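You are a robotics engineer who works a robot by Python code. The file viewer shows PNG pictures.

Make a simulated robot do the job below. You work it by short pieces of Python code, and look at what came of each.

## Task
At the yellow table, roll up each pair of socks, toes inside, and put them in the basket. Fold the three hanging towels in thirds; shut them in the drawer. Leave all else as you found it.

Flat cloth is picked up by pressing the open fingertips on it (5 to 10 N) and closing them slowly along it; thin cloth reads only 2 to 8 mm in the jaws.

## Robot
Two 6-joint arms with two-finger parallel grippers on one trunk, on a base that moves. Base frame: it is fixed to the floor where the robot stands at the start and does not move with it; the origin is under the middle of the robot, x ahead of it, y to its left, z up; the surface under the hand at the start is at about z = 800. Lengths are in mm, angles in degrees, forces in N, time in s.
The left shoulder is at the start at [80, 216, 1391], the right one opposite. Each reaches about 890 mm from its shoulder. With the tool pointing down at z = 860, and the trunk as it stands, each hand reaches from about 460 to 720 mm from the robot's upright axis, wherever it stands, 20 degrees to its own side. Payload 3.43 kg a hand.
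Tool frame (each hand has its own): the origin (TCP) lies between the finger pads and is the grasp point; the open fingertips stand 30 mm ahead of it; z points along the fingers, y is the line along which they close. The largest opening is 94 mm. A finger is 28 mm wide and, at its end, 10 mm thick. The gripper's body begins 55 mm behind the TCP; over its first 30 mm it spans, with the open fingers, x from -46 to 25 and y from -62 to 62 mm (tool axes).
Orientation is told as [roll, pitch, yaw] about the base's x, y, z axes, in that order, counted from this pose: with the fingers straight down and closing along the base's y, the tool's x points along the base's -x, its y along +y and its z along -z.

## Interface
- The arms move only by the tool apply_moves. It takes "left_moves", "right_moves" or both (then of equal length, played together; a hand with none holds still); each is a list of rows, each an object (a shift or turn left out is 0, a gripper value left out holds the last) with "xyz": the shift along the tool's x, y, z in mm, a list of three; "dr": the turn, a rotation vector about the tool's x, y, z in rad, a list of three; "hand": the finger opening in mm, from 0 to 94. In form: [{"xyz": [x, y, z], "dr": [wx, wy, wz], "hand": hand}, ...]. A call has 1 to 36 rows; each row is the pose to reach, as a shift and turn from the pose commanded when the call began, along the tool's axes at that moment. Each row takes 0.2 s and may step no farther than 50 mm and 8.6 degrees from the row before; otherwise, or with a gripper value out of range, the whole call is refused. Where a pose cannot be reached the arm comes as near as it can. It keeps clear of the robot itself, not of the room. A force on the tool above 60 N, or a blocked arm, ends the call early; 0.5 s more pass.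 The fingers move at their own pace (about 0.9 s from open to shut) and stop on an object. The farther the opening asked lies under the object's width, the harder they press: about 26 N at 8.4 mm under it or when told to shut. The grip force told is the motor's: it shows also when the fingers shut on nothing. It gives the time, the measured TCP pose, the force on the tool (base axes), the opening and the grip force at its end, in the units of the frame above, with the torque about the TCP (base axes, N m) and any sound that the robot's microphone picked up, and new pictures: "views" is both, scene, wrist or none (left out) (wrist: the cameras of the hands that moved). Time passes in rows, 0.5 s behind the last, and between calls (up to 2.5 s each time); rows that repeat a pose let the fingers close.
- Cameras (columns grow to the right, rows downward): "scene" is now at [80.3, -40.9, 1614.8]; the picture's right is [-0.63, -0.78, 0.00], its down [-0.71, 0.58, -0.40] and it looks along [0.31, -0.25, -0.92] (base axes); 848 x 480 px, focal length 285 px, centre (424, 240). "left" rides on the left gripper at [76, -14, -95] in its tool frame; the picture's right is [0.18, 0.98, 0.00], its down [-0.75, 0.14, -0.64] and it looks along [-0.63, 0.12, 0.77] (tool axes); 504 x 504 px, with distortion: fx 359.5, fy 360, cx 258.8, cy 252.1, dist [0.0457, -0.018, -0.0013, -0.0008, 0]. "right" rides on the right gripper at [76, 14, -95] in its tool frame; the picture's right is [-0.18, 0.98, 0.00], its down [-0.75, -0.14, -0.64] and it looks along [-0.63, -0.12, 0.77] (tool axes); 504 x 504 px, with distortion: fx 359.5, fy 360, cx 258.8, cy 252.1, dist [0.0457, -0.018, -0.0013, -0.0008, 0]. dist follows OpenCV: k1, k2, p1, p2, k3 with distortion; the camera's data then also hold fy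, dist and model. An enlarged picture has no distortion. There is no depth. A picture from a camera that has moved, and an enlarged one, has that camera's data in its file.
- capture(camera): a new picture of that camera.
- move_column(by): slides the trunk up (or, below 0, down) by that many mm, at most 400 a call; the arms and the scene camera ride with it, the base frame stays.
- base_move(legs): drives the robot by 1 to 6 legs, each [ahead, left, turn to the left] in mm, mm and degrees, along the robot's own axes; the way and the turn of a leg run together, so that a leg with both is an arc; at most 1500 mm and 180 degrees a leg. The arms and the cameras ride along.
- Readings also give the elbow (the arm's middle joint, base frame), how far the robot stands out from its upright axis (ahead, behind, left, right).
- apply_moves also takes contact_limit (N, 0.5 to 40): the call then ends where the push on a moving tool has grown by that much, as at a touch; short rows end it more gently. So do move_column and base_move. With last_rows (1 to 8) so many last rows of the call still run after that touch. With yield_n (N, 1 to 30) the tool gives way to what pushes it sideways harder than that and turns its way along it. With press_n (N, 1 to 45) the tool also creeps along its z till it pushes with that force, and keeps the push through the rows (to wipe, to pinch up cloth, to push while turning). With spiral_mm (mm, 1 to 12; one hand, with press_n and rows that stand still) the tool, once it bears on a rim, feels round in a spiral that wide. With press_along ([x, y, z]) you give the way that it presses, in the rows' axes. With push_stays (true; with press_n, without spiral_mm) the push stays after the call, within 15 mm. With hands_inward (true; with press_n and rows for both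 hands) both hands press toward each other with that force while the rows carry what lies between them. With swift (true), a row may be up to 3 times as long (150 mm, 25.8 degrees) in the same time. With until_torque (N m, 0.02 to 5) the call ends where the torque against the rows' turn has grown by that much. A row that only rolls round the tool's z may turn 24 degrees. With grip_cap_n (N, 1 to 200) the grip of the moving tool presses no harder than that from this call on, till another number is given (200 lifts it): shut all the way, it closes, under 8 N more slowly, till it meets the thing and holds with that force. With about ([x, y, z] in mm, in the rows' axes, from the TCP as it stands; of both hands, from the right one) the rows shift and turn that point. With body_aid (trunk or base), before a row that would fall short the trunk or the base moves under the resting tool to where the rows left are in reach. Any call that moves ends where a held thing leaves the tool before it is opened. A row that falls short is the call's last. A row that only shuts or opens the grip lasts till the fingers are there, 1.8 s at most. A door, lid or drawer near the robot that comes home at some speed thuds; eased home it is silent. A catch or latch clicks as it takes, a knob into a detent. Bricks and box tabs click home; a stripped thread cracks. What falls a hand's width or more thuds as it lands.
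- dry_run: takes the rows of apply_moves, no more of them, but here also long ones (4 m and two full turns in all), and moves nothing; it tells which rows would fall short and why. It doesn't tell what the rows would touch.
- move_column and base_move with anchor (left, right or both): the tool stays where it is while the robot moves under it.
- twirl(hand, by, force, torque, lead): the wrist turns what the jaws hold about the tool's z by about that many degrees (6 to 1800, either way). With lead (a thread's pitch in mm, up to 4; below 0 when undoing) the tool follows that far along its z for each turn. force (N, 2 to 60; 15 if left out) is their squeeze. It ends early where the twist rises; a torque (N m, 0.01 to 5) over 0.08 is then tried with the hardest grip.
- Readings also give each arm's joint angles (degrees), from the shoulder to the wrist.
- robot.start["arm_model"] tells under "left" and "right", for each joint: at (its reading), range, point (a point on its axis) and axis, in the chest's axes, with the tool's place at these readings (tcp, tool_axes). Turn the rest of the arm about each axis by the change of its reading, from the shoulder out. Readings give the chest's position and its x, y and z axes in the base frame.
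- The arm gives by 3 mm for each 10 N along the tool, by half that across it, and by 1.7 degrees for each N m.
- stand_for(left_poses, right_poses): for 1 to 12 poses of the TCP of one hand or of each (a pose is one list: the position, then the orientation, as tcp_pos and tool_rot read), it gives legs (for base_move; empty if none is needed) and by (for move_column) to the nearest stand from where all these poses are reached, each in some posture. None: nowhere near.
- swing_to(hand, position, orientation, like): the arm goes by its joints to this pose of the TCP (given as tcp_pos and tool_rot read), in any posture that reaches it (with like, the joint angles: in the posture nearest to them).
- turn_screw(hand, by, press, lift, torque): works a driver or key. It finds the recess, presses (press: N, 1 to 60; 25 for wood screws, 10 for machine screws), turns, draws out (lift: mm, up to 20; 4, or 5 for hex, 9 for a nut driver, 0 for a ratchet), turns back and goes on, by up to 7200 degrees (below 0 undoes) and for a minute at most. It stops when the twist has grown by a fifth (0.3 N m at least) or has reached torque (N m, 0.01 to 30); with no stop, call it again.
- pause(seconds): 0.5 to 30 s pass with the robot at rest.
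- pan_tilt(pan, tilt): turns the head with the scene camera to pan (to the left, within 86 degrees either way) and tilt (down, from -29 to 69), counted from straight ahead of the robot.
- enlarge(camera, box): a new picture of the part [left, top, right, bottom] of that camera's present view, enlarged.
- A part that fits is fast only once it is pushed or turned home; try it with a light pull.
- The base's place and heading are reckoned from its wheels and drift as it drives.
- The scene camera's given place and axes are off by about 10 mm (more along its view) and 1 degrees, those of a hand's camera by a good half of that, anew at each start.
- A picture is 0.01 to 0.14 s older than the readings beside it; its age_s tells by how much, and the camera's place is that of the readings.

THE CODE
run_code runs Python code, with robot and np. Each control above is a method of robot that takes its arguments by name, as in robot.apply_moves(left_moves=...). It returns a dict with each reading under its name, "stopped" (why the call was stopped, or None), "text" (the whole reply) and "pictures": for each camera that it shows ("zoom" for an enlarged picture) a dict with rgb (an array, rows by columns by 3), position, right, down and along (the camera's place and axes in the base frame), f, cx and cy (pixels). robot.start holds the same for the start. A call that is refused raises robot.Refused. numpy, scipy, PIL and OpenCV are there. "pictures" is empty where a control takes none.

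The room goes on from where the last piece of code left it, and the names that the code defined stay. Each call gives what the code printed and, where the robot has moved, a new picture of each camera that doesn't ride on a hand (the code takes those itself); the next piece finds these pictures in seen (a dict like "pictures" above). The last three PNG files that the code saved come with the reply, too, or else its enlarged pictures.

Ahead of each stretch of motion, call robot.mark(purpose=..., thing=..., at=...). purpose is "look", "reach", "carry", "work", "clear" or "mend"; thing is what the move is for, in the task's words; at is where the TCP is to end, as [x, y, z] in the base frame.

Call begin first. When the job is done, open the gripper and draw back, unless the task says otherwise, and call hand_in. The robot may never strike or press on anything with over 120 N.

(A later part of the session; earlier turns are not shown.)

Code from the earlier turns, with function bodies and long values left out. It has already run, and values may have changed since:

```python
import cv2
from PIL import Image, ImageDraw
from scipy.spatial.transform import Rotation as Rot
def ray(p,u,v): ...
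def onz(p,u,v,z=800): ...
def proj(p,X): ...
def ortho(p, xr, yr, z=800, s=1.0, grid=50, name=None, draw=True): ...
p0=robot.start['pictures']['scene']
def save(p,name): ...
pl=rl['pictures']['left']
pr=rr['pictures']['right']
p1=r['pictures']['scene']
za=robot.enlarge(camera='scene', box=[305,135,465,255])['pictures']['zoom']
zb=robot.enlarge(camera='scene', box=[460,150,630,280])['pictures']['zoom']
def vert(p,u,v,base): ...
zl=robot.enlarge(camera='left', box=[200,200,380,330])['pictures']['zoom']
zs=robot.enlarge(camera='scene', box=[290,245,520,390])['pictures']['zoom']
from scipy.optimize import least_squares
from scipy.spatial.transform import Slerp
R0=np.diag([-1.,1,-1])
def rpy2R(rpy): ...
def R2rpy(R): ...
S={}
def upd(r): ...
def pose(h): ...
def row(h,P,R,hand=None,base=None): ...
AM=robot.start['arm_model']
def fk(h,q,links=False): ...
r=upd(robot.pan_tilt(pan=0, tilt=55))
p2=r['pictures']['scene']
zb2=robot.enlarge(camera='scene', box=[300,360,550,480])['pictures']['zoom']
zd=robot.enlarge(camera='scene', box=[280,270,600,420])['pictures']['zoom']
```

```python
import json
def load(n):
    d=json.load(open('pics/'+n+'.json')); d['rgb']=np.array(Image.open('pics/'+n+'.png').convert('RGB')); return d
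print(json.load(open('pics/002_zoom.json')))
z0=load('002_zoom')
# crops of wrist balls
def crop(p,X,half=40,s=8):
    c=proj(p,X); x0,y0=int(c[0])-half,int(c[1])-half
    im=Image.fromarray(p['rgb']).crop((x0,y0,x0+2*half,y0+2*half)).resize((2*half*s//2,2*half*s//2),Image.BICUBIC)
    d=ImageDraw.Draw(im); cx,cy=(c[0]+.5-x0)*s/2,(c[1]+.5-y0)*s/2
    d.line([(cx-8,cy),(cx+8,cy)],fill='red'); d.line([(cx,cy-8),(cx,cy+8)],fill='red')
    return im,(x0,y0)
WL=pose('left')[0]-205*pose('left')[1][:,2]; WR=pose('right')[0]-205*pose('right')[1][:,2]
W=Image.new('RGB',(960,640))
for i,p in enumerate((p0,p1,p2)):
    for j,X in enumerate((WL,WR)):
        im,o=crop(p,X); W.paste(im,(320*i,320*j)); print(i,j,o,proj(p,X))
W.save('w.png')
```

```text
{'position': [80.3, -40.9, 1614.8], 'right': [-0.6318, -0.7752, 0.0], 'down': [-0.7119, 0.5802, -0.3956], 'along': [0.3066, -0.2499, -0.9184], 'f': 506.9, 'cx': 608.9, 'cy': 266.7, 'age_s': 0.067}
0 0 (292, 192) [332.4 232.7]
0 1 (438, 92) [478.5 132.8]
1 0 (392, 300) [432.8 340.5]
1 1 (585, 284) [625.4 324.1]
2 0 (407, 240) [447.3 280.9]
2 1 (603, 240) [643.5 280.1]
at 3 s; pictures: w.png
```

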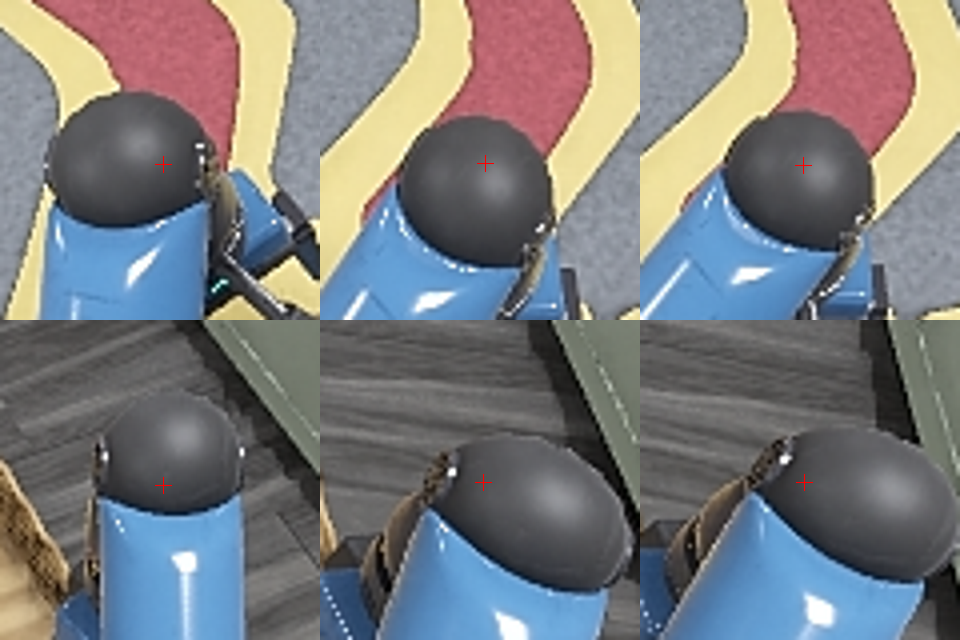

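```python
def gray(a): return cv2.cvtColor(a,cv2.COLOR_RGB2GRAY).astype(np.float32)
def patch(p,c,z,half,s):
    return ortho(p,(c[0]-half,c[0]+half),(c[1]-half,c[1]+half),z=z,s=s,draw=False)
def match(pa,pb,c,z,half=35,srch=45,s=1.0):
    A=patch(pa,c,z,half,s); B=patch(pb,c,z,half+srch,s)
    m=cv2.matchTemplate(B.astype(np.float32),A.astype(np.float32),cv2.TM_CCOEFF_NORMED)
    _,mx,_,(j,i)=cv2.minMaxLoc(m)
    if not(0<i<m.shape[0]-1 and 0<j<m.shape[1]-1): return None,0
    di=(m[i-1,j]-m[i+1,j])/(2*(m[i-1,j]-2*m[i,j]+m[i+1,j])); dj=(m[i,j-1]-m[i,j+1])/(2*(m[i,j-1]-2*m[i,j]+m[i,j+1]))
    return np.array([c[0]-((i+di)/s-srch),c[1]-((j+dj)/s-srch),z]),mx
feats=[(885,243),(897,168),(528,326),(500,294),(855,92),(868,15),(505,186),(473,155),(805,-40),(820,-117),(777,-193),(792,-270),(400,-138),(690,216),(775,413),(525,470),(555,615),(488,414)]
obs=[]
for c in feats:
    o=[(1,proj(p1,[*c,800]))]
    for k,p in((0,p0),(2,p2)):
        X,sc=match(p1,p,c,800,half=25)
        if sc>0.85: o.append((k,proj(p,X)))
        print(c,k,None if X is None else (X[:2]-c),round(sc,2),end=' | ')
    print(); obs.append((c,o))
print('pl horns', onz(zl,333,172,803),onz(zl,427,290,803),'grey2',onz(pl,143,215,803),onz(pl,82,159,803))
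print('pl edge',onz(pl,0,22,800),onz(pl,250,137,800),onz(pl,503,252,800))
print('pr edge',onz(pr,137,0,800),onz(pr,158,160,800))
```

```text
(885, 243) 0 [23.7  7.2] 0.97 | (885, 243) 2 [ 7.1 -1. ] 0.97 | 
(897, 168) 0 [23.1  6.1] 0.98 | (897, 168) 2 [ 7.  -1.9] 0.98 | 
(528, 326) 0 [21.4  7.6] 0.97 | (528, 326) 2 [ 5.  -1.7] 0.98 | 
(500, 294) 0 [21.1  7.1] 0.98 | (500, 294) 2 [ 5.1 -1.8] 0.96 | 
(855, 92) 0 [24.2  5.8] 0.97 | (855, 92) 2 [ 7.2 -2.3] 0.98 | 
(868, 15) 0 [24.3  5. ] 0.97 | (868, 15) 2 [ 7.5 -2.9] 0.98 | 
(505, 186) 0 [21.8  6.6] 0.98 | (505, 186) 2 [ 5.1 -2.3] 0.98 | 
(473, 155) 0 [21.6  6.4] 0.98 | (473, 155) 2 [ 4.6 -2.1] 0.97 | 
(805, -40) 0 [25.3  5.1] 0.98 | (805, -40) 2 [ 7.5 -3.1] 0.97 | 
(820, -117) 0 [25.3  4.1] 0.98 | (820, -117) 2 [ 7. -4.] 0.97 | 
(777, -193) 0 [25.8  3.4] 0.98 | (777, -193) 2 [ 7.5 -4.7] 0.98 | 
(792, -270) 0 [26.2  2.4] 0.97 | (792, -270) 2 [ 7.3 -4.8] 0.98 | 
(400, -138) 0 [16.1 15.9] 0.76 | (400, -138) 2 [ 5.7 -5.4] 0.91 | 
(690, 216) 0 [22.   6.8] 0.98 | (690, 216) 2 [ 6.2 -1.8] 0.99 | 
(775, 413) 0 [23.   6.4] 0.91 | (775, 413) 2 [ 6.8 -1. ] 0.96 | 
(525, 470) 0 [20.  8.] 0.93 | (525, 470) 2 [ 4.9 -0.4] 0.94 | 
(555, 615) 0 [21.9 18.7] 0.9 | (555, 615) 2 [ 3. -5.] 0.92 | 
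(488, 414) 0 [19.5  7.8] 0.95 | (488, 414) 2 [ 4.1 -0.6] 0.97 | 
pl horns [434.4  -3.  803. ] [464.5  29.5 803. ] grey2 [ 438.1 -107.9  803. ] [ 408.7 -137.7  803. ]
pl edge [ 354.1 -163.9  800. ] [382.  -54.6 800. ] [427.2 116.2 800. ]
pr edge [ 299.6 -479.3  800. ] [ 380.1 -499.8  800. ]
at 3 s; pictures: none, as the robot has not moved
```

```python
def corr(p,c):
    q=dict(p); M=np.stack([p['right'],p['down'],p['along']],1).astype(float)
    q['position']=np.array(p['position'])+M@c[:3]
    M2=M@Rot.from_rotvec(np.radians(c[3:6])).as_matrix()
    q['right'],q['down'],q['along']=M2.T; return q
PS=[p0,p1,p2]
obs=[(c,o) for c,o in obs if c[1]<600]
# far features (triangulated freely) by SIFT between p1,p2 and p0,p2
sift=cv2.SIFT_create(); KP=[sift.detectAndCompute(cv2.cvtColor(p['rgb'],cv2.COLOR_RGB2GRAY),None) for p in PS]
pairs=[]
for a,b in((1,2),(0,2),(0,1)):
    for m,n in cv2.BFMatcher().knnMatch(KP[a][1],KP[b][1],k=2):
        if m.distance<0.7*n.distance: pairs.append((a,b,KP[a][0][m.queryIdx].pt,KP[b][0][m.trainIdx].pt))
print(len(pairs))
def res(x):
    Q=[corr(p,x) for p in PS]; h=x[6]; r=[]
    for c,o in obs:
        X=np.array([onz(Q[k],*uv,h) for k,uv in o]); r+=list((X-X.mean(0))[:,:2].ravel()/0.5)
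    for a,b,ua,ub in pairs:
        o1,d1=ray(Q[a],*ua);o2,d2=ray(Q[b],*ub); n=np.cross(o2-o1,d1); r.append(n@d2/np.linalg.norm(n)*285/0.7)
    # hand camera ties
    r+=list((onz(Q[1],*proj(p1,[397,-137,800]),h)-onz(pl,82,159,h))[:2]/4)
    a=np.radians(-14.6); eu=np.array([np.cos(a),np.sin(a),0])
    r.append((onz(Q[2],291,293,h)@eu-onz(pl,503,252,h)@eu)/4)
    r+=list(x[:3]/np.array([8,8,14]))+list(x[3:6]/0.8)+[(h-803)/4]
    return np.array(r)
sol=least_squares(res,[0,0,0,0,0,0,803],loss='soft_l1'); print(np.round(sol.x,2).tolist(), np.median(np.abs(sol.fun)))
CAL=sol.x[:6].copy()
Q=[corr(p,CAL) for p in PS]
for c,o in obs[:13:2]: print(c,[onz(Q[k],*uv,803)[:2] for k,uv in o])
```

```text
424
[5.08, -13.18, 31.84, -0.71, -0.1, -0.37, 803.08] 0.5248652309519614
(885, 243) [array([881.1, 229.9]), array([881.2, 229.7]), array([880.4, 230.5])]
(528, 326) [array([536.5, 310. ]), array([538.2, 309.3]), array([536.3, 309.2])]
(855, 92) [array([853.4,  83.4]), array([853.1,  83.2]), array([853.2,  83.8])]
(505, 186) [array([515.1, 173.6]), array([517., 173.]), array([515.3, 173.2])]
(805, -40) [array([806.4, -45. ]), array([806.7, -44.4]), array([806.8, -44.4])]
(777, -193) [array([ 780.5, -193.9]), array([ 780.6, -192.6]), array([ 781.3, -193.8])]
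(400, -138) [array([ 415.2, -143.2]), array([ 416.9, -144.4])]
at 3 s; pictures: none, as the robot has not moved
```

```python
TA=np.radians(-14.6)
def setT(a,off=(0,0)):
    global RT,OT
    RT=Rot.from_euler('z',a).as_matrix(); OT=np.array([off[0],off[1],0.])
setT(TA)
def T2B(X): return RT@np.asarray(X,float)+OT
def B2T(X): return RT.T@(np.asarray(X,float)-OT)
def camT(p,cal=None):
    q=corr(p,cal) if cal is not None else dict(p)
    q['position']=B2T(q['position'])
    for k in('right','down','along'): q[k]=RT.T@np.array(q[k],float)
    return q
t2=camT(p2,CAL); ts=camT(zs,CAL); ta=camT(za,CAL); tb=camT(zb,CAL); td=camT(zd,CAL); tb2=camT(zb2,CAL)
ortho(t2,(250,1000),(-450,600),z=803,s=1.2,name='o.png')
bl=onz(ta,249,415,803); br=onz(tb,482,426,803)
print('posts',bl,br,vert(ta,154,88,bl),vert(tb,644,118,br))
print('back',onz(ta,255,377),onz(tb,490,386))
print('front',onz(td,35,103),onz(td,470,213),onz(td,788,298))
print('legs',onz(td,205,255,0),onz(td,620,374,0))
def onu(p,a,b,u):
    o,d=ray(p,a,b); return o+d*(u-o[0])/d[0]
for nm,p,pts in(('blue',ta,[(191,88),(480,108),(247,332),(477,357),(490,304)]),('green',ta,[(550,115),(538,338),(797,374),(809,350)]),('green',tb,[(232,74)]),('orange',tb,[(303,81),(605,106),(233,314),(477,347)])):
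    print(nm,[onu(p,*q,bl[0]-10) for q in pts])
```

```text
posts [898.7 491.9 803. ] [ 908.5 -368.4  803. ] [ 898.8  491.7 1170.3] [ 910.2 -365.2 1171.6]
back [956.  508.2 800. ] [ 969.3 -386.8  800. ]
front [380.7 506.3 800. ] [386.6  -2.5 800. ] [ 385.8 -325.6  800. ]
legs [410.3 471.9   0. ] [ 410.9 -365.2    0. ]
blue [array([ 888.7,  454.1, 1179.6]), array([ 888.7,  224.8, 1186. ]), array([888.7, 463. , 928.2]), array([888.7, 243.1, 931.8]), array([888.7, 227.5, 996.4])]
green [array([ 888.7,  171.7, 1185.7]), array([888.7, 186. , 963.6]), array([888.7, -41.3, 957.4]), array([888.7, -47.3, 986.2])]
green [array([ 888.7,  -51.1, 1188.9])]
orange [array([ 888.7, -105. , 1188.6]), array([ 888.7, -323.9, 1191.5]), array([888.7, -96.2, 935.2]), array([ 888.7, -318.5,  930.8])]
at 3 s; pictures: o.png
```

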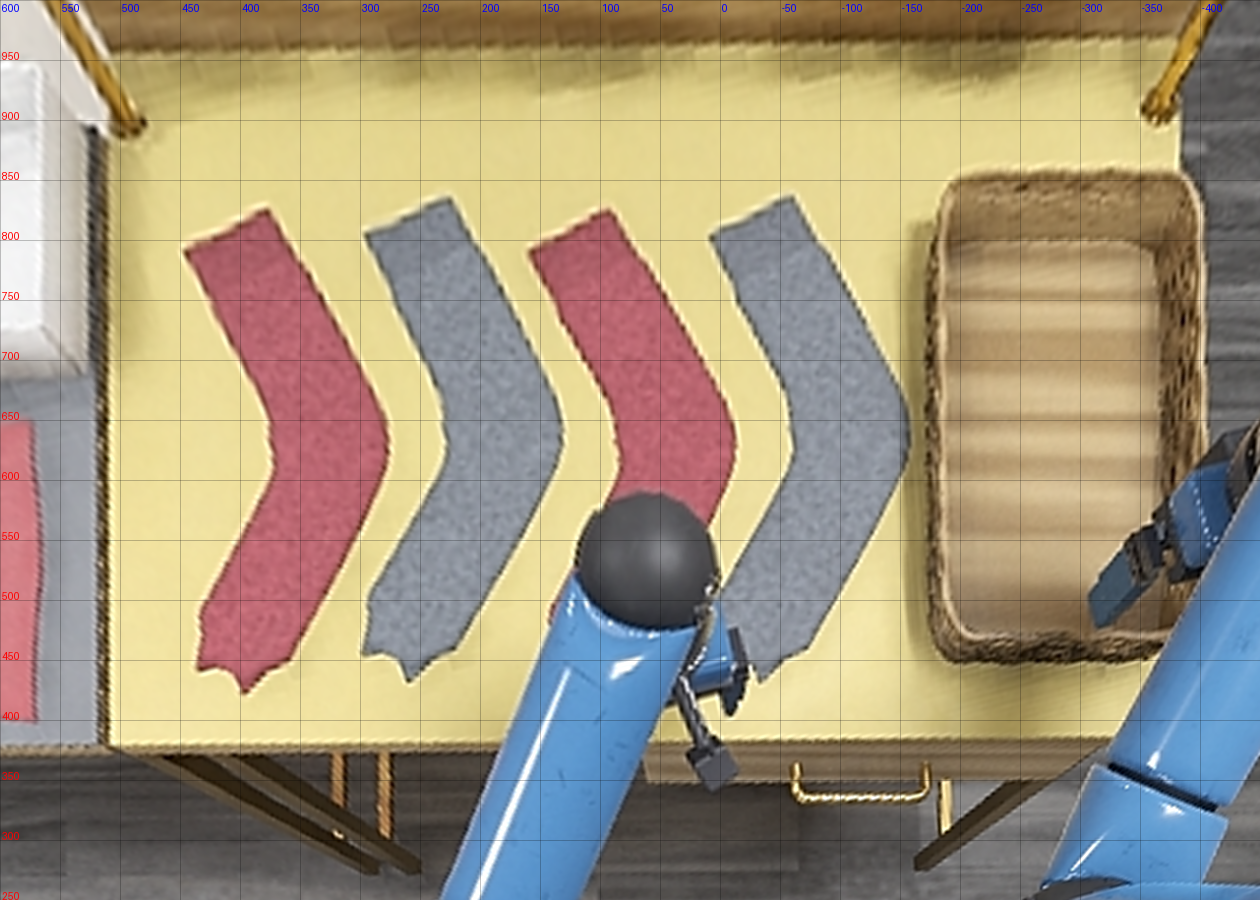

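```python
TA=np.radians(-14.0); setT(TA)
def Rz(a): a=np.radians(a);c,s=np.cos(a),np.sin(a); return np.array([[c,-s,0],[s,c,0],[0,0,1.]])
def Ry(a): a=np.radians(a);c,s=np.cos(a),np.sin(a); return np.array([[c,0,s],[0,1,0],[-s,0,c]])
def Rx(a): a=np.radians(a);c,s=np.cos(a),np.sin(a); return np.array([[1,0,0],[0,c,-s],[0,s,c]])
Rt0=np.array([[0,0,1],[0,1,0],[-1,0,0.]])
L1=np.hypot(362.4,37);L2=np.hypot(317.6,37);A1=np.degrees(np.arctan2(37,362.4));A2=np.degrees(np.arctan2(37,317.6))
LIM=np.array([[-107,107],[-66,124],[2,147],[-164,164],[-115,115],[-172,172.]])
def ik(h,P,R,st,flip=False):
    # P,R in table frame; st=(u,v,heading,chest z). returns q(6), points(shoulder, elbow, wrist), slack mm
    s=1 if h=='left' else -1
    Rc=Rz(st[2]); C=np.array([st[0],st[1],st[3]])
    Pc=Rc.T@(P-C); Rr=Rc.T@R; W=Pc-205*Rr[:,2]; Sh=np.array([79.8,s*215.7,0.2]); d=W-Sh
    yaw=np.degrees(np.arctan2(d[1],d[0])); rr=np.hypot(d[0],d[1]); D=np.hypot(rr,d[2]); slack=L1+L2-D
    D=min(D,L1+L2-1e-3); D=max(D,abs(L1-L2)+1)
    g=np.degrees(np.arctan2(rr,-d[2])); al=np.degrees(np.arccos((L1*L1+D*D-L2*L2)/(2*L1*D))); be=180-np.degrees(np.arccos((L1*L1+L2*L2-D*D)/(2*L1*L2)))
    j2=g-al-A1; j4=be+A1+A2
    E=Sh+Rz(yaw)@np.array([L1*np.sin(np.radians(g-al)),0,-L1*np.cos(np.radians(g-al))])
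    M=(Rz(yaw)@Ry(-(j2+j4-90))).T@Rr@Rt0.T
    a,b,c=Rot.from_matrix(M).as_euler('XYX',degrees=True)
    if flip: a,b,c=(a+360)%360-180,-b,(c+360)%360-180
    q=np.array([s*yaw,j2,j4,-s*a,-b,-s*c])
    return q,np.array([Rc@X+C for X in(Sh,E,W)]),slack
def stand():
    x,y,hd=S['robot x, y, heading']; c=B2T(S['chest position']); return (c[0],c[1],hd-np.degrees(TA),c[2])
def poseT(h):
    P,R=pose(h); return B2T(P),RT.T@R
for h in('left','right'): print(ik(h,*poseT(h),stand())[0],S[h+'_joint angles'])
def spheres(P,R,pts,h):
    Sh,E,W=pts; out=[]
    for t in np.linspace(0.15,1,6): out.append((*(Sh+(E-Sh)*t),55))
    for t in np.linspace(0.15,1,8): out.append((*(E+(W-E)*t),48))
    for l,rad in(((0,0,-150),45),((0,0,-110),45),((-10,35,-72),38),((-10,-35,-72),38),((80,-14 if h=='left' else 14,-103),26),((0,0,-20),22),((0,0,15),16)):
        out.append((*(P+R@np.array(l)),rad))
    return np.array(out)
def clear2(a,b): return (np.linalg.norm(a[:,None,:3]-b[None,:,:3],axis=2)-a[:,None,3]-b[None,:,3]).min()
def jm(q): return np.minimum(q-LIM[:,0],LIM[:,1]-q)
def tool(yaw,tx=0,ty=0):
    # yaw: heading the camera looks to (closing axis = yaw+90). ty>0: fingers point toward that heading; tx>0: fingers point to heading+90
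    return Rz(yaw)@Rx(tx)@Ry(-ty)@R0
off={'red1':(0,0),'grey1':(11,-147),'red2':(0,-287),'grey2':(12,-436)}
def score(st,names,verbose=False):
    m=1e9
    for n in names:
        o=np.array([*off[n],0])
        for z in(835,960):
            if z>900 and n in('red1','grey1'): o=o+[0,-100,0]
            Pr=np.array([773,403,z])+o; Pl=np.array([471,396,z])+o
            Rr=tool(116); Rl=tool(62)
            qr,pr_,sr=ik('right',Pr,Rr,st); ql,pl_,sl=ik('left',Pl,Rl,st)
            a=spheres(Pr,Rr,pr_,'right');b=spheres(Pl,Rl,pl_,'left')
            c=clear2(a,b); el=min(pr_[1][2],pl_[1][2])-55-803
            mm=min(jm(qr).min()*4,jm(ql).min()*4,sr*1.5,sl*1.5,c,el)
            if verbose: print(n,z,qr,ql,int(sr),int(sl),int(c),int(el))
            m=min(m,mm)
    return m
import itertools,warnings; warnings.filterwarnings('ignore')
for names in(['red1','red2'],['grey1','grey2'],list(off)):
    best=sorted([(score(st,names),st) for st in itertools.product((130,170,210),range(-100,301,50),(0,15,30,45),(1240,1280,1320,1360,1400))],reverse=True)[:4]
    print(names,[(int(a),b) for a,b in best])
score(best[0][1],list(off),True)
```

```text
[ -41.     8.5   97.1    0.  -105.6   40.9] [-40.9, 8.5, 0.0, 97.2, 0.0, -105.7, 40.9]
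[  37.     2.7  111.7    0.1 -114.3  -36.9] [36.8, 2.7, 0.0, 111.7, 0.1, -114.4, -36.9]
['red1', 'red2'] [(-17, (210, 50, 45, 1400)), (-21, (210, 100, 30, 1400)), (-23, (170, 50, 45, 1400)), (-31, (210, 100, 45, 1400))]
['grey1', 'grey2'] [(-15, (210, -100, 45, 1400)), (-26, (210, -50, 30, 1400)), (-32, (170, -100, 45, 1400)), (-34, (210, -50, 45, 1400))]
['red1', 'grey1', 'red2', 'grey2'] [(-54, (210, 0, 45, 1400)), (-54, (210, 150, 45, 1400)), (-55, (210, 0, 45, 1360)), (-56, (210, 150, 45, 1360))]
red1 835 [ -9.6  53.6  12.7  -0.  -66.3 -61.4] [-17.4   7.4  88.2   0.  -95.6  34.4] -26 143 154 187
red1 960 [  -3.4   31.1   75.7    0.  -106.8  -67.6] [ -31.3    5.6  113.5    0.  -119.1   48.3] 100 247 116 185
grey1 835 [  1.   25.9  61.7   0.  -87.6 -72. ] [-38.8   2.1  94.6  -0.  -96.7  55.8] 61 167 112 181
grey1 960 [  10.4   16.8   98.2    0.  -115.1  -81.4] [ -54.3    6.4  112.5   -0.  -118.9   71.3] 181 243 36 186
red2 835 [ 14.1   9.   86.2   0.  -95.2 -85.1] [-60.6   2.2  94.5  -0.  -96.7  77.6] 136 167 53 181
red2 960 [  14.1   12.2  104.8    0.  -117.   -85.1] [ -60.6    6.   112.9   -0.  -118.9   77.6] 209 244 18 185
grey2 835 [  35.2    2.3   94.4    0.   -96.7 -106.2] [-79.   14.4  78.9  -0.  -93.3  96. ] 166 111 -53 181
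grey2 960 [  35.2    6.1  112.8    0.  -118.9 -106.2] [ -79.    17.1   97.9    0.  -114.9   96. ] 244 180 -54 185
at 3 s; pictures: none, as the robot has not moved
```

```python
from scipy.optimize import minimize, differential_evolution
def base_clear(st):
    m=1e9
    for leg in((408,478),(408,-362),(408,535)):
        d=Rz(st[2]).T@np.array([leg[0]-st[0],leg[1]-st[1],0]); 
        q=np.array([max(d[0]-60,-d[0]-150,0),max(abs(d[1])-125,0)]); m=min(m,np.linalg.norm(q)-185-18)
    return m
def ev(st,PR,PL,verbose=False,tag=''):
    qr,pr_,sr=ik('right',*PR,st); ql,pl_,sl=ik('left',*PL,st)
    c=clear2(spheres(*PR,pr_,'right'),spheres(*PL,pl_,'left')); el=min(pr_[1][2],pl_[1][2])-55-803
    jr=jm(qr);jl=jm(ql)
    if verbose: print(tag,qr,ql,'slack',int(sr),int(sl),'clear',int(c),'elbow',int(el))
    return min(jr.min()*5,jl.min()*5,sr*2,sl*2,c,el)
def score2(x,pairs,yl=-118,verbose=False):
    st=x[:4]; m=base_clear(st)
    if verbose: print('base',m)
    for src,dst in pairs:
        o=np.array([*off[src],0]); o2=np.array([*off[dst],0])
        sg=1 if yl<0 else -1
        for tag,oo,z,tr,tl in(('pick',o,833,(0,0),(0,sg*x[4])),('up',o+[0,40,0],960,(x[5],x[6]),(x[7],x[8])),('over',o2+[0,-100,0],940,(x[5],x[6]),(x[7],x[8])),('put',o2,838,(x[9],x[10]),(0,0))):
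            m=min(m,ev(st,(np.array([773,403,z])+oo,tool(116,*tr)),(np.array([471,396,z])+oo,tool(yl,*tl)),verbose,src+' '+tag))
    return m
bnd=[(120,210),(-120,250),(0,50),(1250,1450),(0,12),(-25,25),(-25,25),(-25,25),(-25,25),(-20,20),(-15,15)]
RES={}
for nm,prs in(('red',[('red2','red1')]),('grey',[('grey2','grey1')])):
    o=differential_evolution(lambda x:-score2(x,prs),bnd,maxiter=25,popsize=6,seed=1,polish=False); RES[nm]=o.x
    print(nm,o.x,-o.fun); score2(o.x,prs,verbose=True)
```

```text
red [ 178.7    1.7   49.9 1360.9   10.1  -20.3    8.3   21.6  -14.8  -19.1
    4.2] 55.405760316982594
base 81.69010695477647
red2 pick [  22.9   11.    90.3    0.  -101.2  -89. ] [ -58.1   11.4   89.1    9.8 -103.8 -107.7] slack 150 146 clear 56 elbow 154
red2 up [  21.8    7.7  115.5    7.7 -102.6  -86.3] [ -61.4    0.3  123.4   -8.4  -98.9 -106.8] slack 257 294 clear 55 elbow 140
red2 over [  5.4  19.4  95.3   1.6 -92.8 -72.6] [ -35.3   -0.5  120.4    3.   -94.1 -128.8] slack 170 279 clear 118 elbow 140
red2 put [ -3.5  32.7  55.8  -5.2 -69.6 -62.3] [ -24.3   15.2   85.3   -0.  -100.6 -143.6] slack 48 132 clear 124 elbow 163
grey [ 162.8  -82.4   33.9 1345.9   10.1  -25.    20.8   24.1   -3.9  -18.6
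    4.3] 39.85653259621063
base 40.84392534010311
grey2 pick [  11.    19.2   81.4    0.  -100.6  -93.1] [ -54.8   10.3   93.2   10.4 -104.6  -94.6] slack 119 162 clear 39 elbow 138
grey2 up [ 16.6  13.7 107.1  24.5 -98.3 -94.9] [ -55.1    0.5  126.7   -1.1 -102.9  -96.5] slack 219 310 clear 69 elbow 126
grey2 over [ -0.7  22.3  90.6  17.  -85.4 -83.2] [ -27.1   -4.2  127.8   10.4 -101.1 -119.9] slack 152 316 clear 134 elbow 123
grey2 put [-14.4  40.2  45.3  -3.3 -66.7 -67.5] [ -17.8    5.8  100.5   -0.  -106.3 -134.1] slack 27 191 clear 115 elbow 131
at 3 s; pictures: none, as the robot has not moved
```

```python
from scipy.interpolate import PchipInterpolator, CubicSpline
def plan(wps,v=40.,w=7.5,ease=True,nmin=1):
    # wps: {hand:[(P,R,grip or None),...]} in table frame, equal lengths. returns {hand:[(P,R,g)]}
    hs=list(wps); K={}
    for h in hs:
        P,R=poseT(h); g=GR[h]; L=[(P,R,g)]
        for k in wps[h]:
            g=g if len(k)<3 or k[2] is None else k[2]; L.append((np.array(k[0],float),k[1] if k[1] is not None else L[-1][1],g))
        K[h]=L
    n=len(K[hs[0]]); t=[0]
    for i in range(1,n):
        t.append(t[-1]+max(0.3,max(max(np.linalg.norm(K[h][i][0]-K[h][i-1][0])/v,np.degrees(Rot.from_matrix(K[h][i][1].T@K[h][i-1][1]).magnitude())/w,abs(K[h][i][2]-K[h][i-1][2])/25) for h in hs)))
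    t=np.array(t); td=np.linspace(0,t[-1],400); D={}; c=np.zeros(399)
    for h in hs:
        Pd=PchipInterpolator(t,np.array([k[0] for k in K[h]]))(td); Rd=Slerp(t,Rot.from_matrix([k[1] for k in K[h]]))(td); gd=np.interp(td,t,[k[2] for k in K[h]])
        D[h]=(Pd,Rd,gd); c=np.maximum(c,np.maximum(np.maximum(np.linalg.norm(np.diff(Pd,axis=0),axis=1)/v,np.degrees((Rd[:-1].inv()*Rd[1:]).magnitude())/w),np.abs(np.diff(gd))/25))
    cs=np.r_[0,np.cumsum(c+1e-6)]; T=cs[-1]
    N=max(nmin,int(np.ceil(T+(0.9 if ease and T>1.5 else 0))))
    wt=np.ones(N)
    if ease and T>1.5: wt[0]=0.6; wt[-1]=0.5
    ss=np.cumsum(wt)/wt.sum()*T; tt=np.clip(np.interp(ss,cs,td),0,t[-1]); out={}
    for h in hs:
        Pd=PchipInterpolator(t,np.array([k[0] for k in K[h]]))(tt); Rd=Slerp(t,Rot.from_matrix([k[1] for k in K[h]]))(tt).as_matrix(); gd=np.interp(tt,t,[k[2] for k in K[h]])
        out[h]=list(zip(Pd,Rd,gd))
    return out
GR={'left':94.,'right':94.}
def torows(pl_):
    kw={}
    for h,L in pl_.items():
        b=poseT(h); kw[h+'_moves']=[row(h,P,R,np.clip(g,0,94),b) for P,R,g in L]
    return kw
def check(pl_,st=None,verbose=True):
    st=st or stand(); n=len(next(iter(pl_.values()))); worst={}; cl=1e9
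    for i in range(n):
        sp={}
        for h in('left','right'):
            P,R=(pl_[h][i][:2] if h in pl_ else poseT(h))
            q,pts,sl=ik(h,P,R,st); sp[h]=spheres(P,R,pts,h)
            if h in pl_:
                w_=worst.setdefault(h,[np.full(6,999.),999,9999,9999]); w_[0]=np.minimum(w_[0],jm(q)); w_[1]=min(w_[1],sl); w_[2]=min(w_[2],pts[1][2]-55); w_[3]=min(w_[3],lowest(h,P,R))
        cl=min(cl,clear2(sp['left'],sp['right']))
    if verbose:
        for h,w_ in worst.items(): print(h,'rows',n,'joint margins',w_[0].round(0),'slack',int(w_[1]),'elbow low',int(w_[2]),'body low',int(w_[3]))
        print('arm-arm',int(cl))
def lowest(h,P,R):
    s=-14 if h=='left' else 14
    pts=[(x,y,z) for x in(-46,25) for y in(-62,62) for z in(-55,-85)]+[(76+a,s+b,-95+c) for a in(-15,22) for b in(-20,20) for c in(-25,12)]
    return min((P+R@np.array(p))[2] for p in pts)
def status(r=None):
    if r is not None and r.get('stopped'): print('STOPPED:',r['stopped'])
    for h in('left','right'):
        P,R=poseT(h); print(h[0],'T',P,'z',R[:,2].round(2).tolist(),'F',S[h+'_ft_force'],'w',S[h+'_gripper_width'],'gf',S[h+'_gripper_force'],'q',np.delete(S[h+'_joint angles'],2).round(0))
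    print('t',S['time_s'],'stand',np.array(stand()))
    if r is not None:
        for l in r['text'].split('\n'):
            if not any(l.startswith(k) for k in('time_s','left_t','left_f','left_g','left_j','left_e','right_t','right_f','right_g','right_j','right_e','trunk','robot x','stands','chest','head')): print('  >',l)
def run(pl_,quiet=False,**kw):
    n=len(next(iter(pl_.values()))); r=None
    for i in range(0,n,36):
        part={h:L[i:i+36] for h,L in pl_.items()}
        r=upd(robot.apply_moves(**torows(part),**kw))
        for h in part: GR[h]=float(part[h][-1][2])
        if r['stopped']: break
    if not quiet or r['stopped']: status(r)
    return r
def dry(pl_):
    print('dry:',robot.dry_run(**torows({h:L[:36] for h,L in pl_.items()}))['text'][:400])
def mark(purpose,thing,at): robot.mark(purpose=purpose,thing=thing,at=[float(round(x,1)) for x in T2B(at)])
# sock outlines
ts=camT(zs,CAL); t2=camT(p2,CAL); t1=camT(p1,CAL)
XR,YR=(380,900),(-200,520)
def masks(p,z=804,XR=XR,YR=YR):
    im=ortho(p,XR,YR,z=z,s=1,draw=False); hsv=cv2.cvtColor(im,cv2.COLOR_RGB2HSV).astype(int)
    red=((hsv[...,0]>160)|(hsv[...,0]<5))&(hsv[...,1]>70)
    grey=(hsv[...,0]>85)&(hsv[...,0]<135)&(hsv[...,1]<75)&(hsv[...,2]>90)
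    return im,red,grey
im,red,grey=masks(ts)
n,lab,st_,cen=cv2.connectedComponentsWithStats(red.astype(np.uint8))
for i in range(1,n):
    if st_[i,4]>5000: print('red',st_[i],XR[1]-cen[i][1],YR[1]-cen[i][0])
i1=[i for i in range(1,n) if st_[i,4]>25000][0]
ortho(ts,XR,YR,z=804,s=1.6,name='o.png')
def tri(pa,ua,pb,ub):
    o1,d1=ray(pa,*ua);o2,d2=ray(pb,*ub); t=np.linalg.lstsq(np.stack([d1,-d2],1),o2-o1,rcond=None)[0]
    a,b=o1+t[0]*d1,o2+t[1]*d2; return (a+b)/2,np.linalg.norm(a-b)
tpr=camT(pr); td=camT(zd,CAL)
for z in(850,870,890): print(z,onz(tpr,300,138,z),onz(td,750,216,z))
```

```text
red [   85    73   168   403 34758] 627.8287876172392 352.1535186144197
red [  371    75   170   278 23073] 686.5424088761756 56.585446192519385
850 [ 449.3 -311.1  850. ] [ 437.  -274.6  850. ]
870 [ 441.2 -313.9  870. ] [ 429.1 -266.6  870. ]
890 [ 433.1 -316.8  890. ] [ 421.3 -258.6  890. ]
at 3 s; pictures: o.png
```

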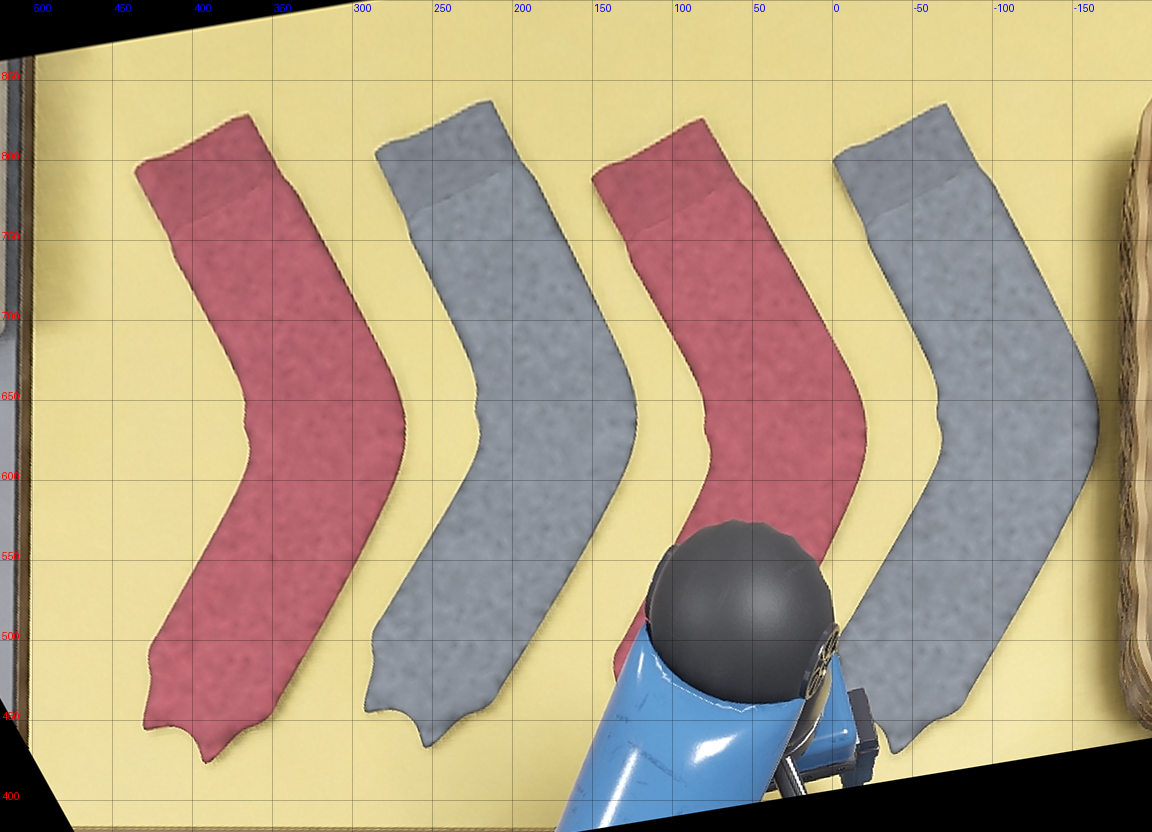

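```python
def drive(u,v,hd,**kw):
    st=stand(); d=Rz(st[2]).T@np.array([u-st[0],v-st[1],0]); th=hd-st[2]
    k=np.sinc(th/360); d=Rz(-th/2)@d/k
    r=upd(robot.base_move(legs=[[float(d[0]),float(d[1]),float(th)]],**kw)); status(r); return r
mark('reach','right grey sock',[781,-53,833])
r=drive(165,-75,34)
p3=r['pictures']['scene']; t3=camT(p3,CAL)
ortho(t3,(300,1000),(-450,600),z=803,s=1.2,name='o.png')
```

```text
l T [520.2  94.4 881.9] z [-0.0, -0.0, -1.0] F [-0.7, -1.3, 2.7] w 93.9 gf 0.1 q [ -41.    8.   97.    0. -106.   41.]
r T [ 714.4 -233.6  922. ] z [0.0, 0.0, -1.0] F [-0.6, -0.3, 1.4] w 93.9 gf 0.1 q [  37.    3.  112.    0. -114.  -37.]
t 4.7 stand [ 171.   -77.5   33.5 1390.3]
at 5 s; pictures: scene, o.png
```

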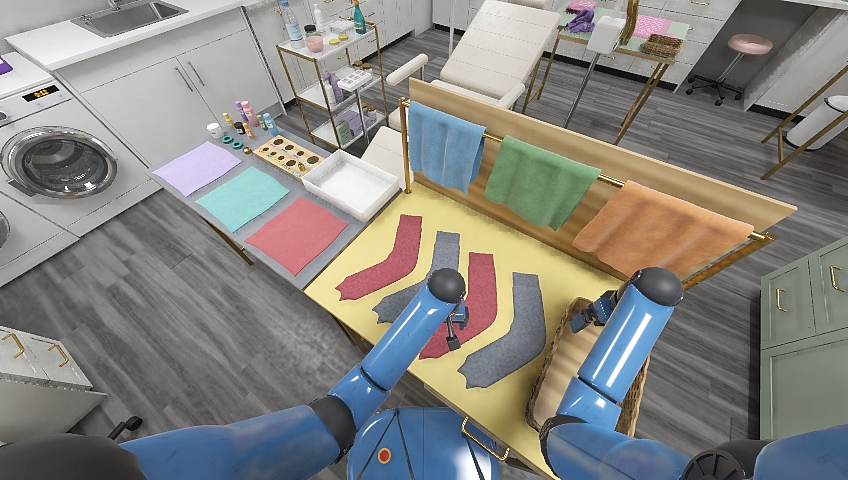

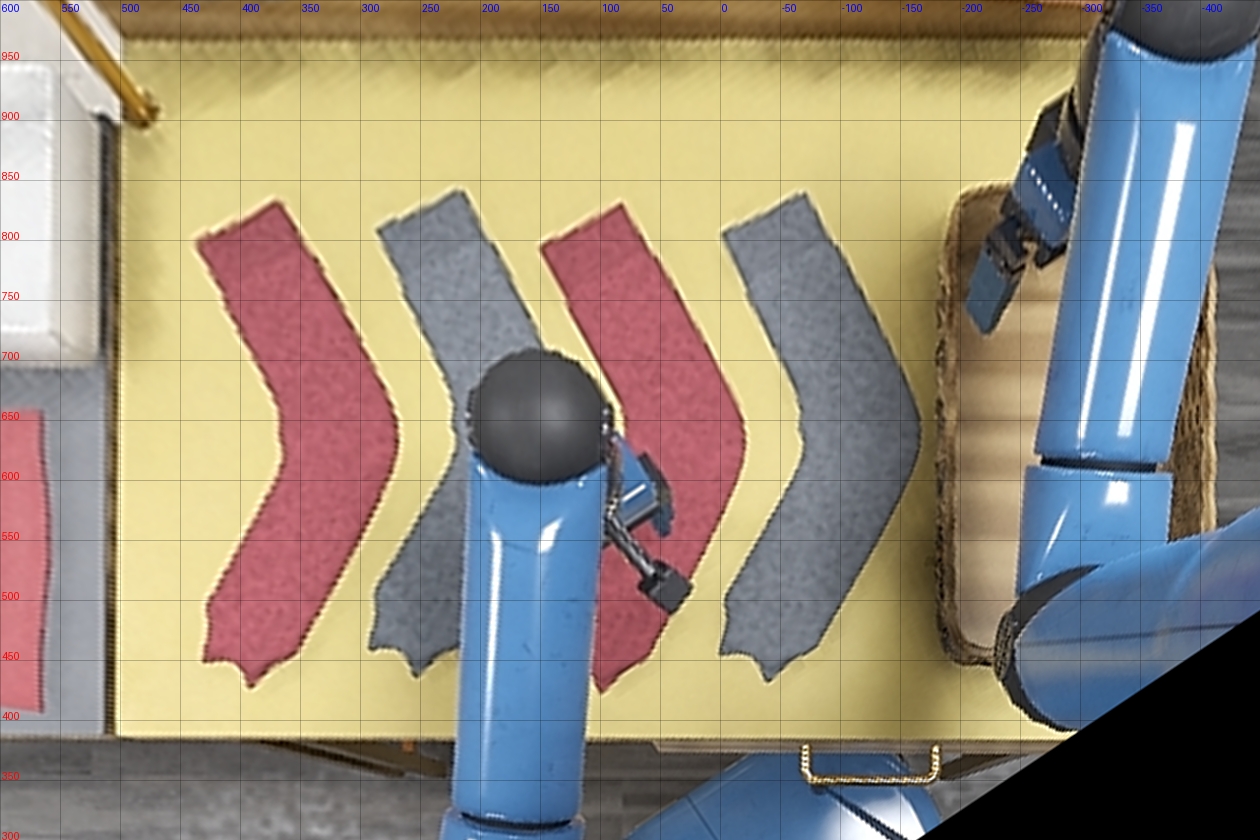

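```python
tw3a=camT(robot.enlarge(camera='scene', box=[400,95,610,240])['pictures']['zoom'],CAL)
tw3b=camT(robot.enlarge(camera='scene', box=[560,165,790,295])['pictures']['zoom'],CAL)
pl_=plan({'right':[([786,-53,925],tool(116),52)],'left':[([487,-43,925],tool(-120,0,8),52)]},w=8.3)
check(pl_); dry(pl_)
```

```text
left rows 20 joint margins [ 50.  73.  45. 155.   2.  79.] slack 179 elbow low 980 body low 937
right rows 20 joint margins [ 71.  69.  36. 164.   1.  76.] slack 156 elbow low 975 body low 977
arm-arm 26
dry: every row is in reach
at 5 s; pictures: scene, 073_zoom.png, 074_zoom.png
```

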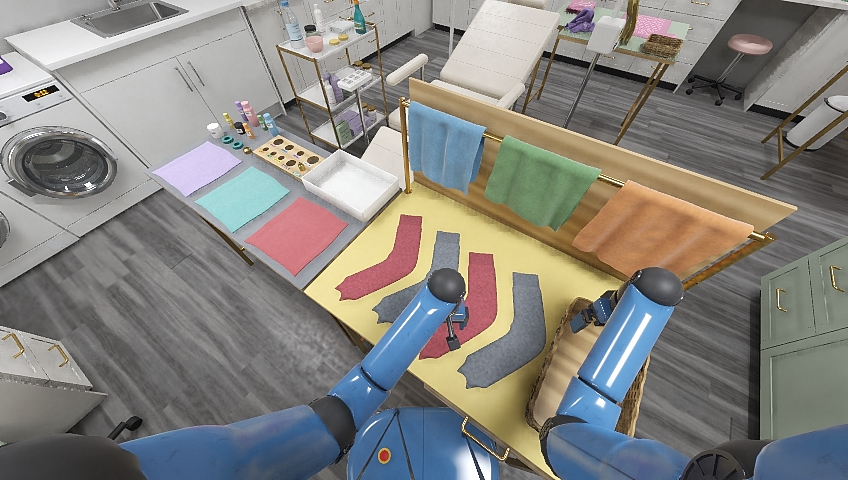

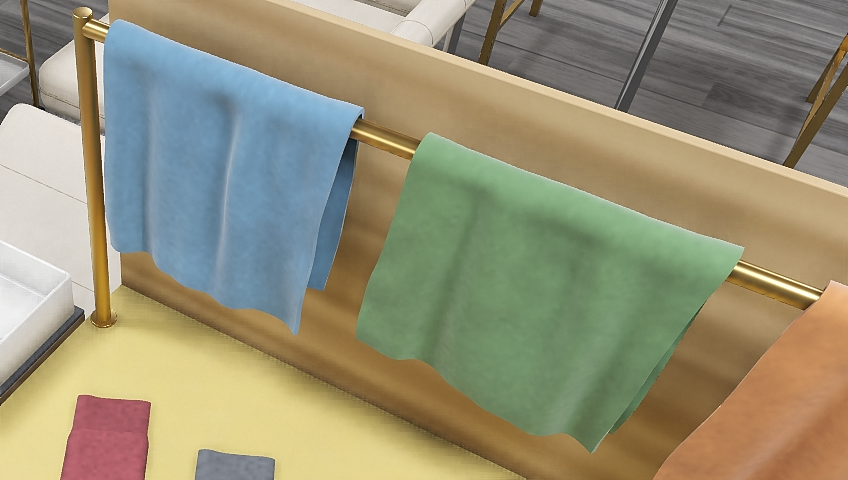

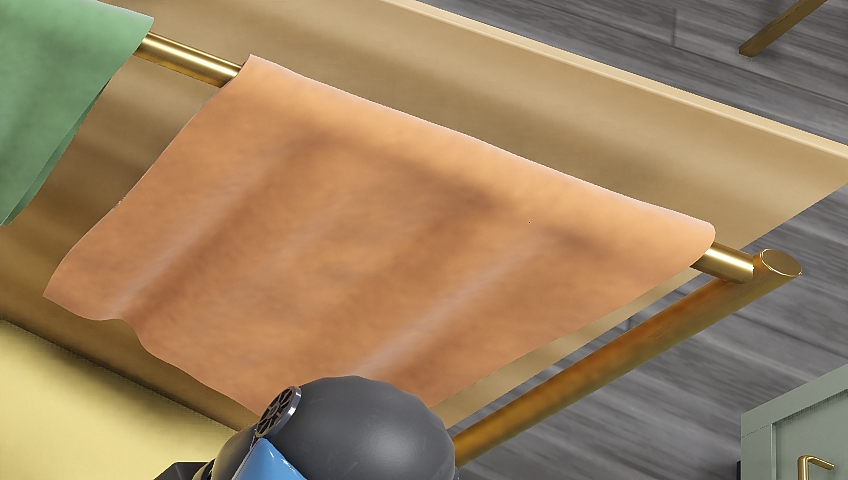

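```python
mark('reach','right grey sock',[786,-53,833])
run(pl_,quiet=True)
r=upd(robot.move_column(by=-42)); status(r)
def hands(name='h.png',which=('left','right')):
    out={h:camT(robot.capture(camera=h)['pictures'][h]) for h in which}
    im=np.hstack([out[h]['rgb'] for h in which]); Image.fromarray(im).resize((int(im.shape[1]*1.5),756),Image.LANCZOS).save(name); return out
H=hands()
a=ortho(H['left'],(380,600),(-160,80),z=803,s=3,grid=20); b=ortho(H['right'],(680,900),(-170,70),z=803,s=3,grid=20)
def side(ims,name):
    W=Image.new('RGB',(sum(i.width for i in ims),max(i.height for i in ims))); x=0
    for i in ims: W.paste(i,(x,0)); x+=i.width
    W.save(name)
side([a,b],'o.png')
```

```text
l T [486.1 -42.9 884.3] z [-0.07, -0.12, -0.99] F [1.1, -0.7, 2.0] w 51.9 gf 0.1 q [ -57.   12.  100.    9. -113.  -93.]
r T [784.7 -52.9 884.7] z [0.0, -0.0, -1.0] F [0.8, 0.8, 1.3] w 51.9 gf 0.0 q [  13.   18.   92.   -0. -110.  -96.]
t 10.2 stand [ 168.8  -77.3   33.5 1348.7]
at 10 s; pictures: scene, h.png, o.png
```

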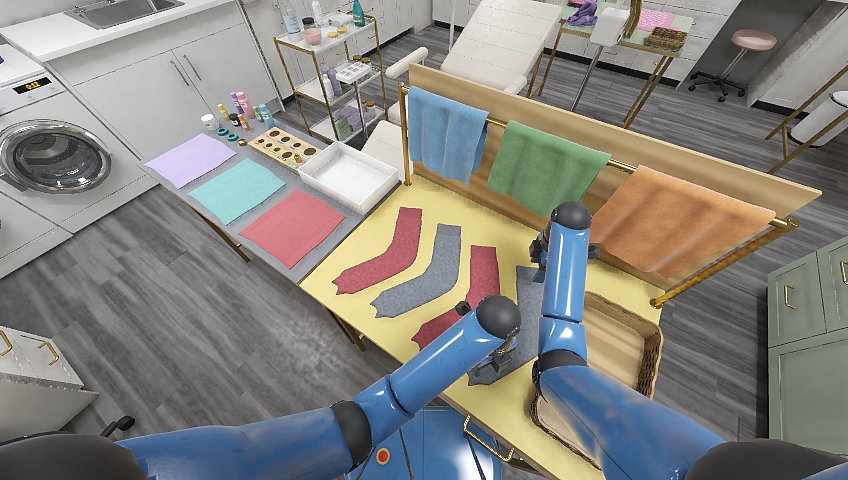

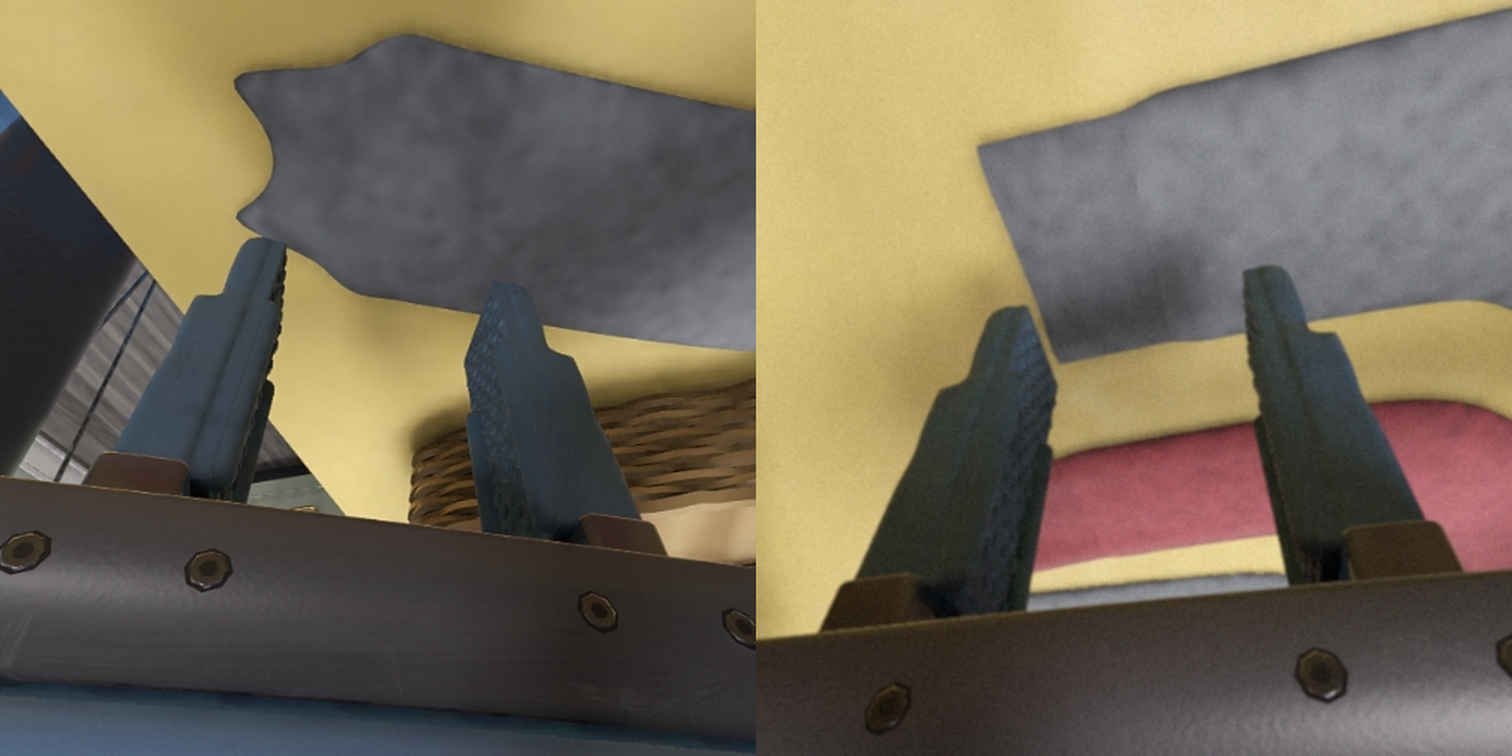

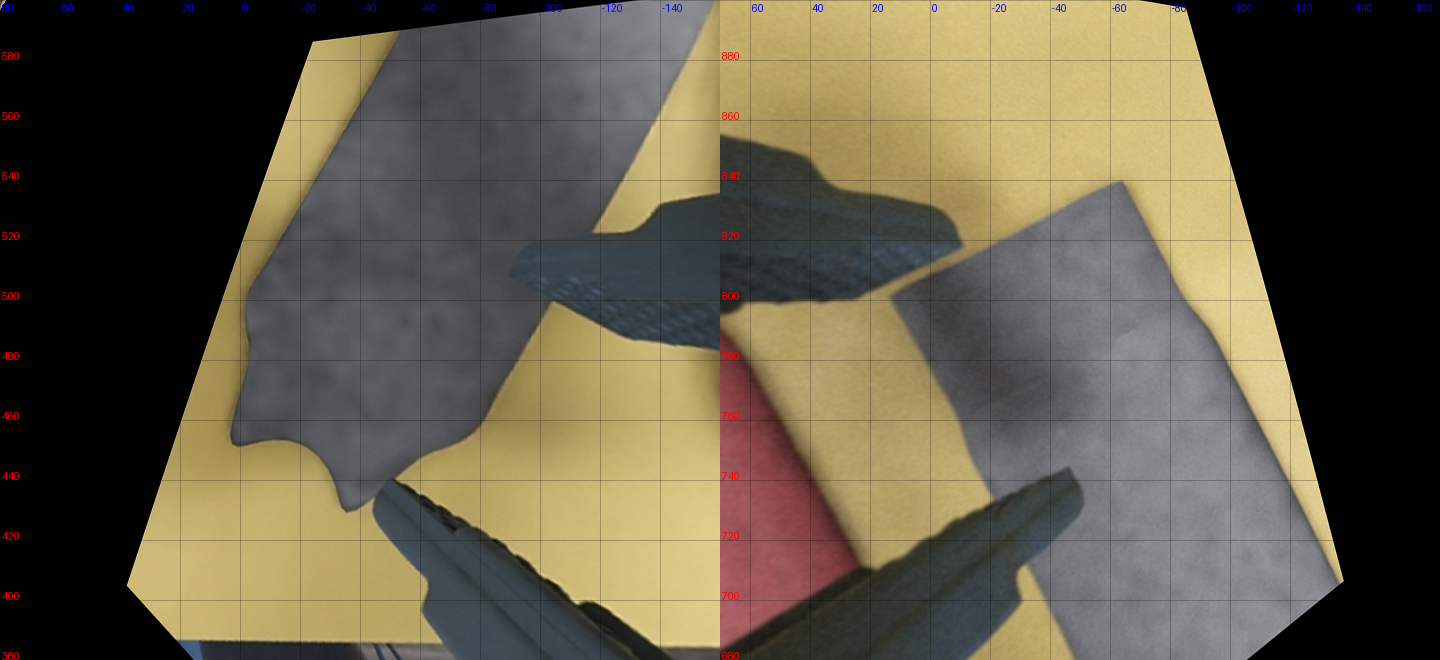

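```python
H0=H
run(plan({'right':[([785,-49,848],tool(116),52)],'left':[([487,-38,848],tool(-120,0,8),52)]},v=22),quiet=True)
def still(hs,n,g=None): return {h:[(*poseT(h),GR[h] if g is None else g)]*n for h in hs}
r=run(still(('left','right'),7),press_n=7)
H=hands()
```

```text
l T [486.  -38.9 838.9] z [-0.07, -0.12, -0.99] F [1.6, 0.0, 1.2] w 51.9 gf 0.0 q [ -56.   10.   95.    8. -105.  -96.]
r T [785.  -48.7 838.3] z [-0.0, 0.0, -1.0] F [-0.6, 0.8, 1.5] w 51.9 gf 0.0 q [  13.   17.   85.    0. -102.  -95.]
t 13.1 stand [ 169.   -77.3   33.5 1348.7]
  > left_mean force: [0.77, -0.03, 1.56]
  > right_mean force: [-0.29, 0.77, 1.56]
  > left joints allow a turn about the tool's z of: [70.0, -170.0]
  > right joints allow a turn about the tool's z of: [260.0, -70.0]
at 13 s; pictures: scene, h.png
```

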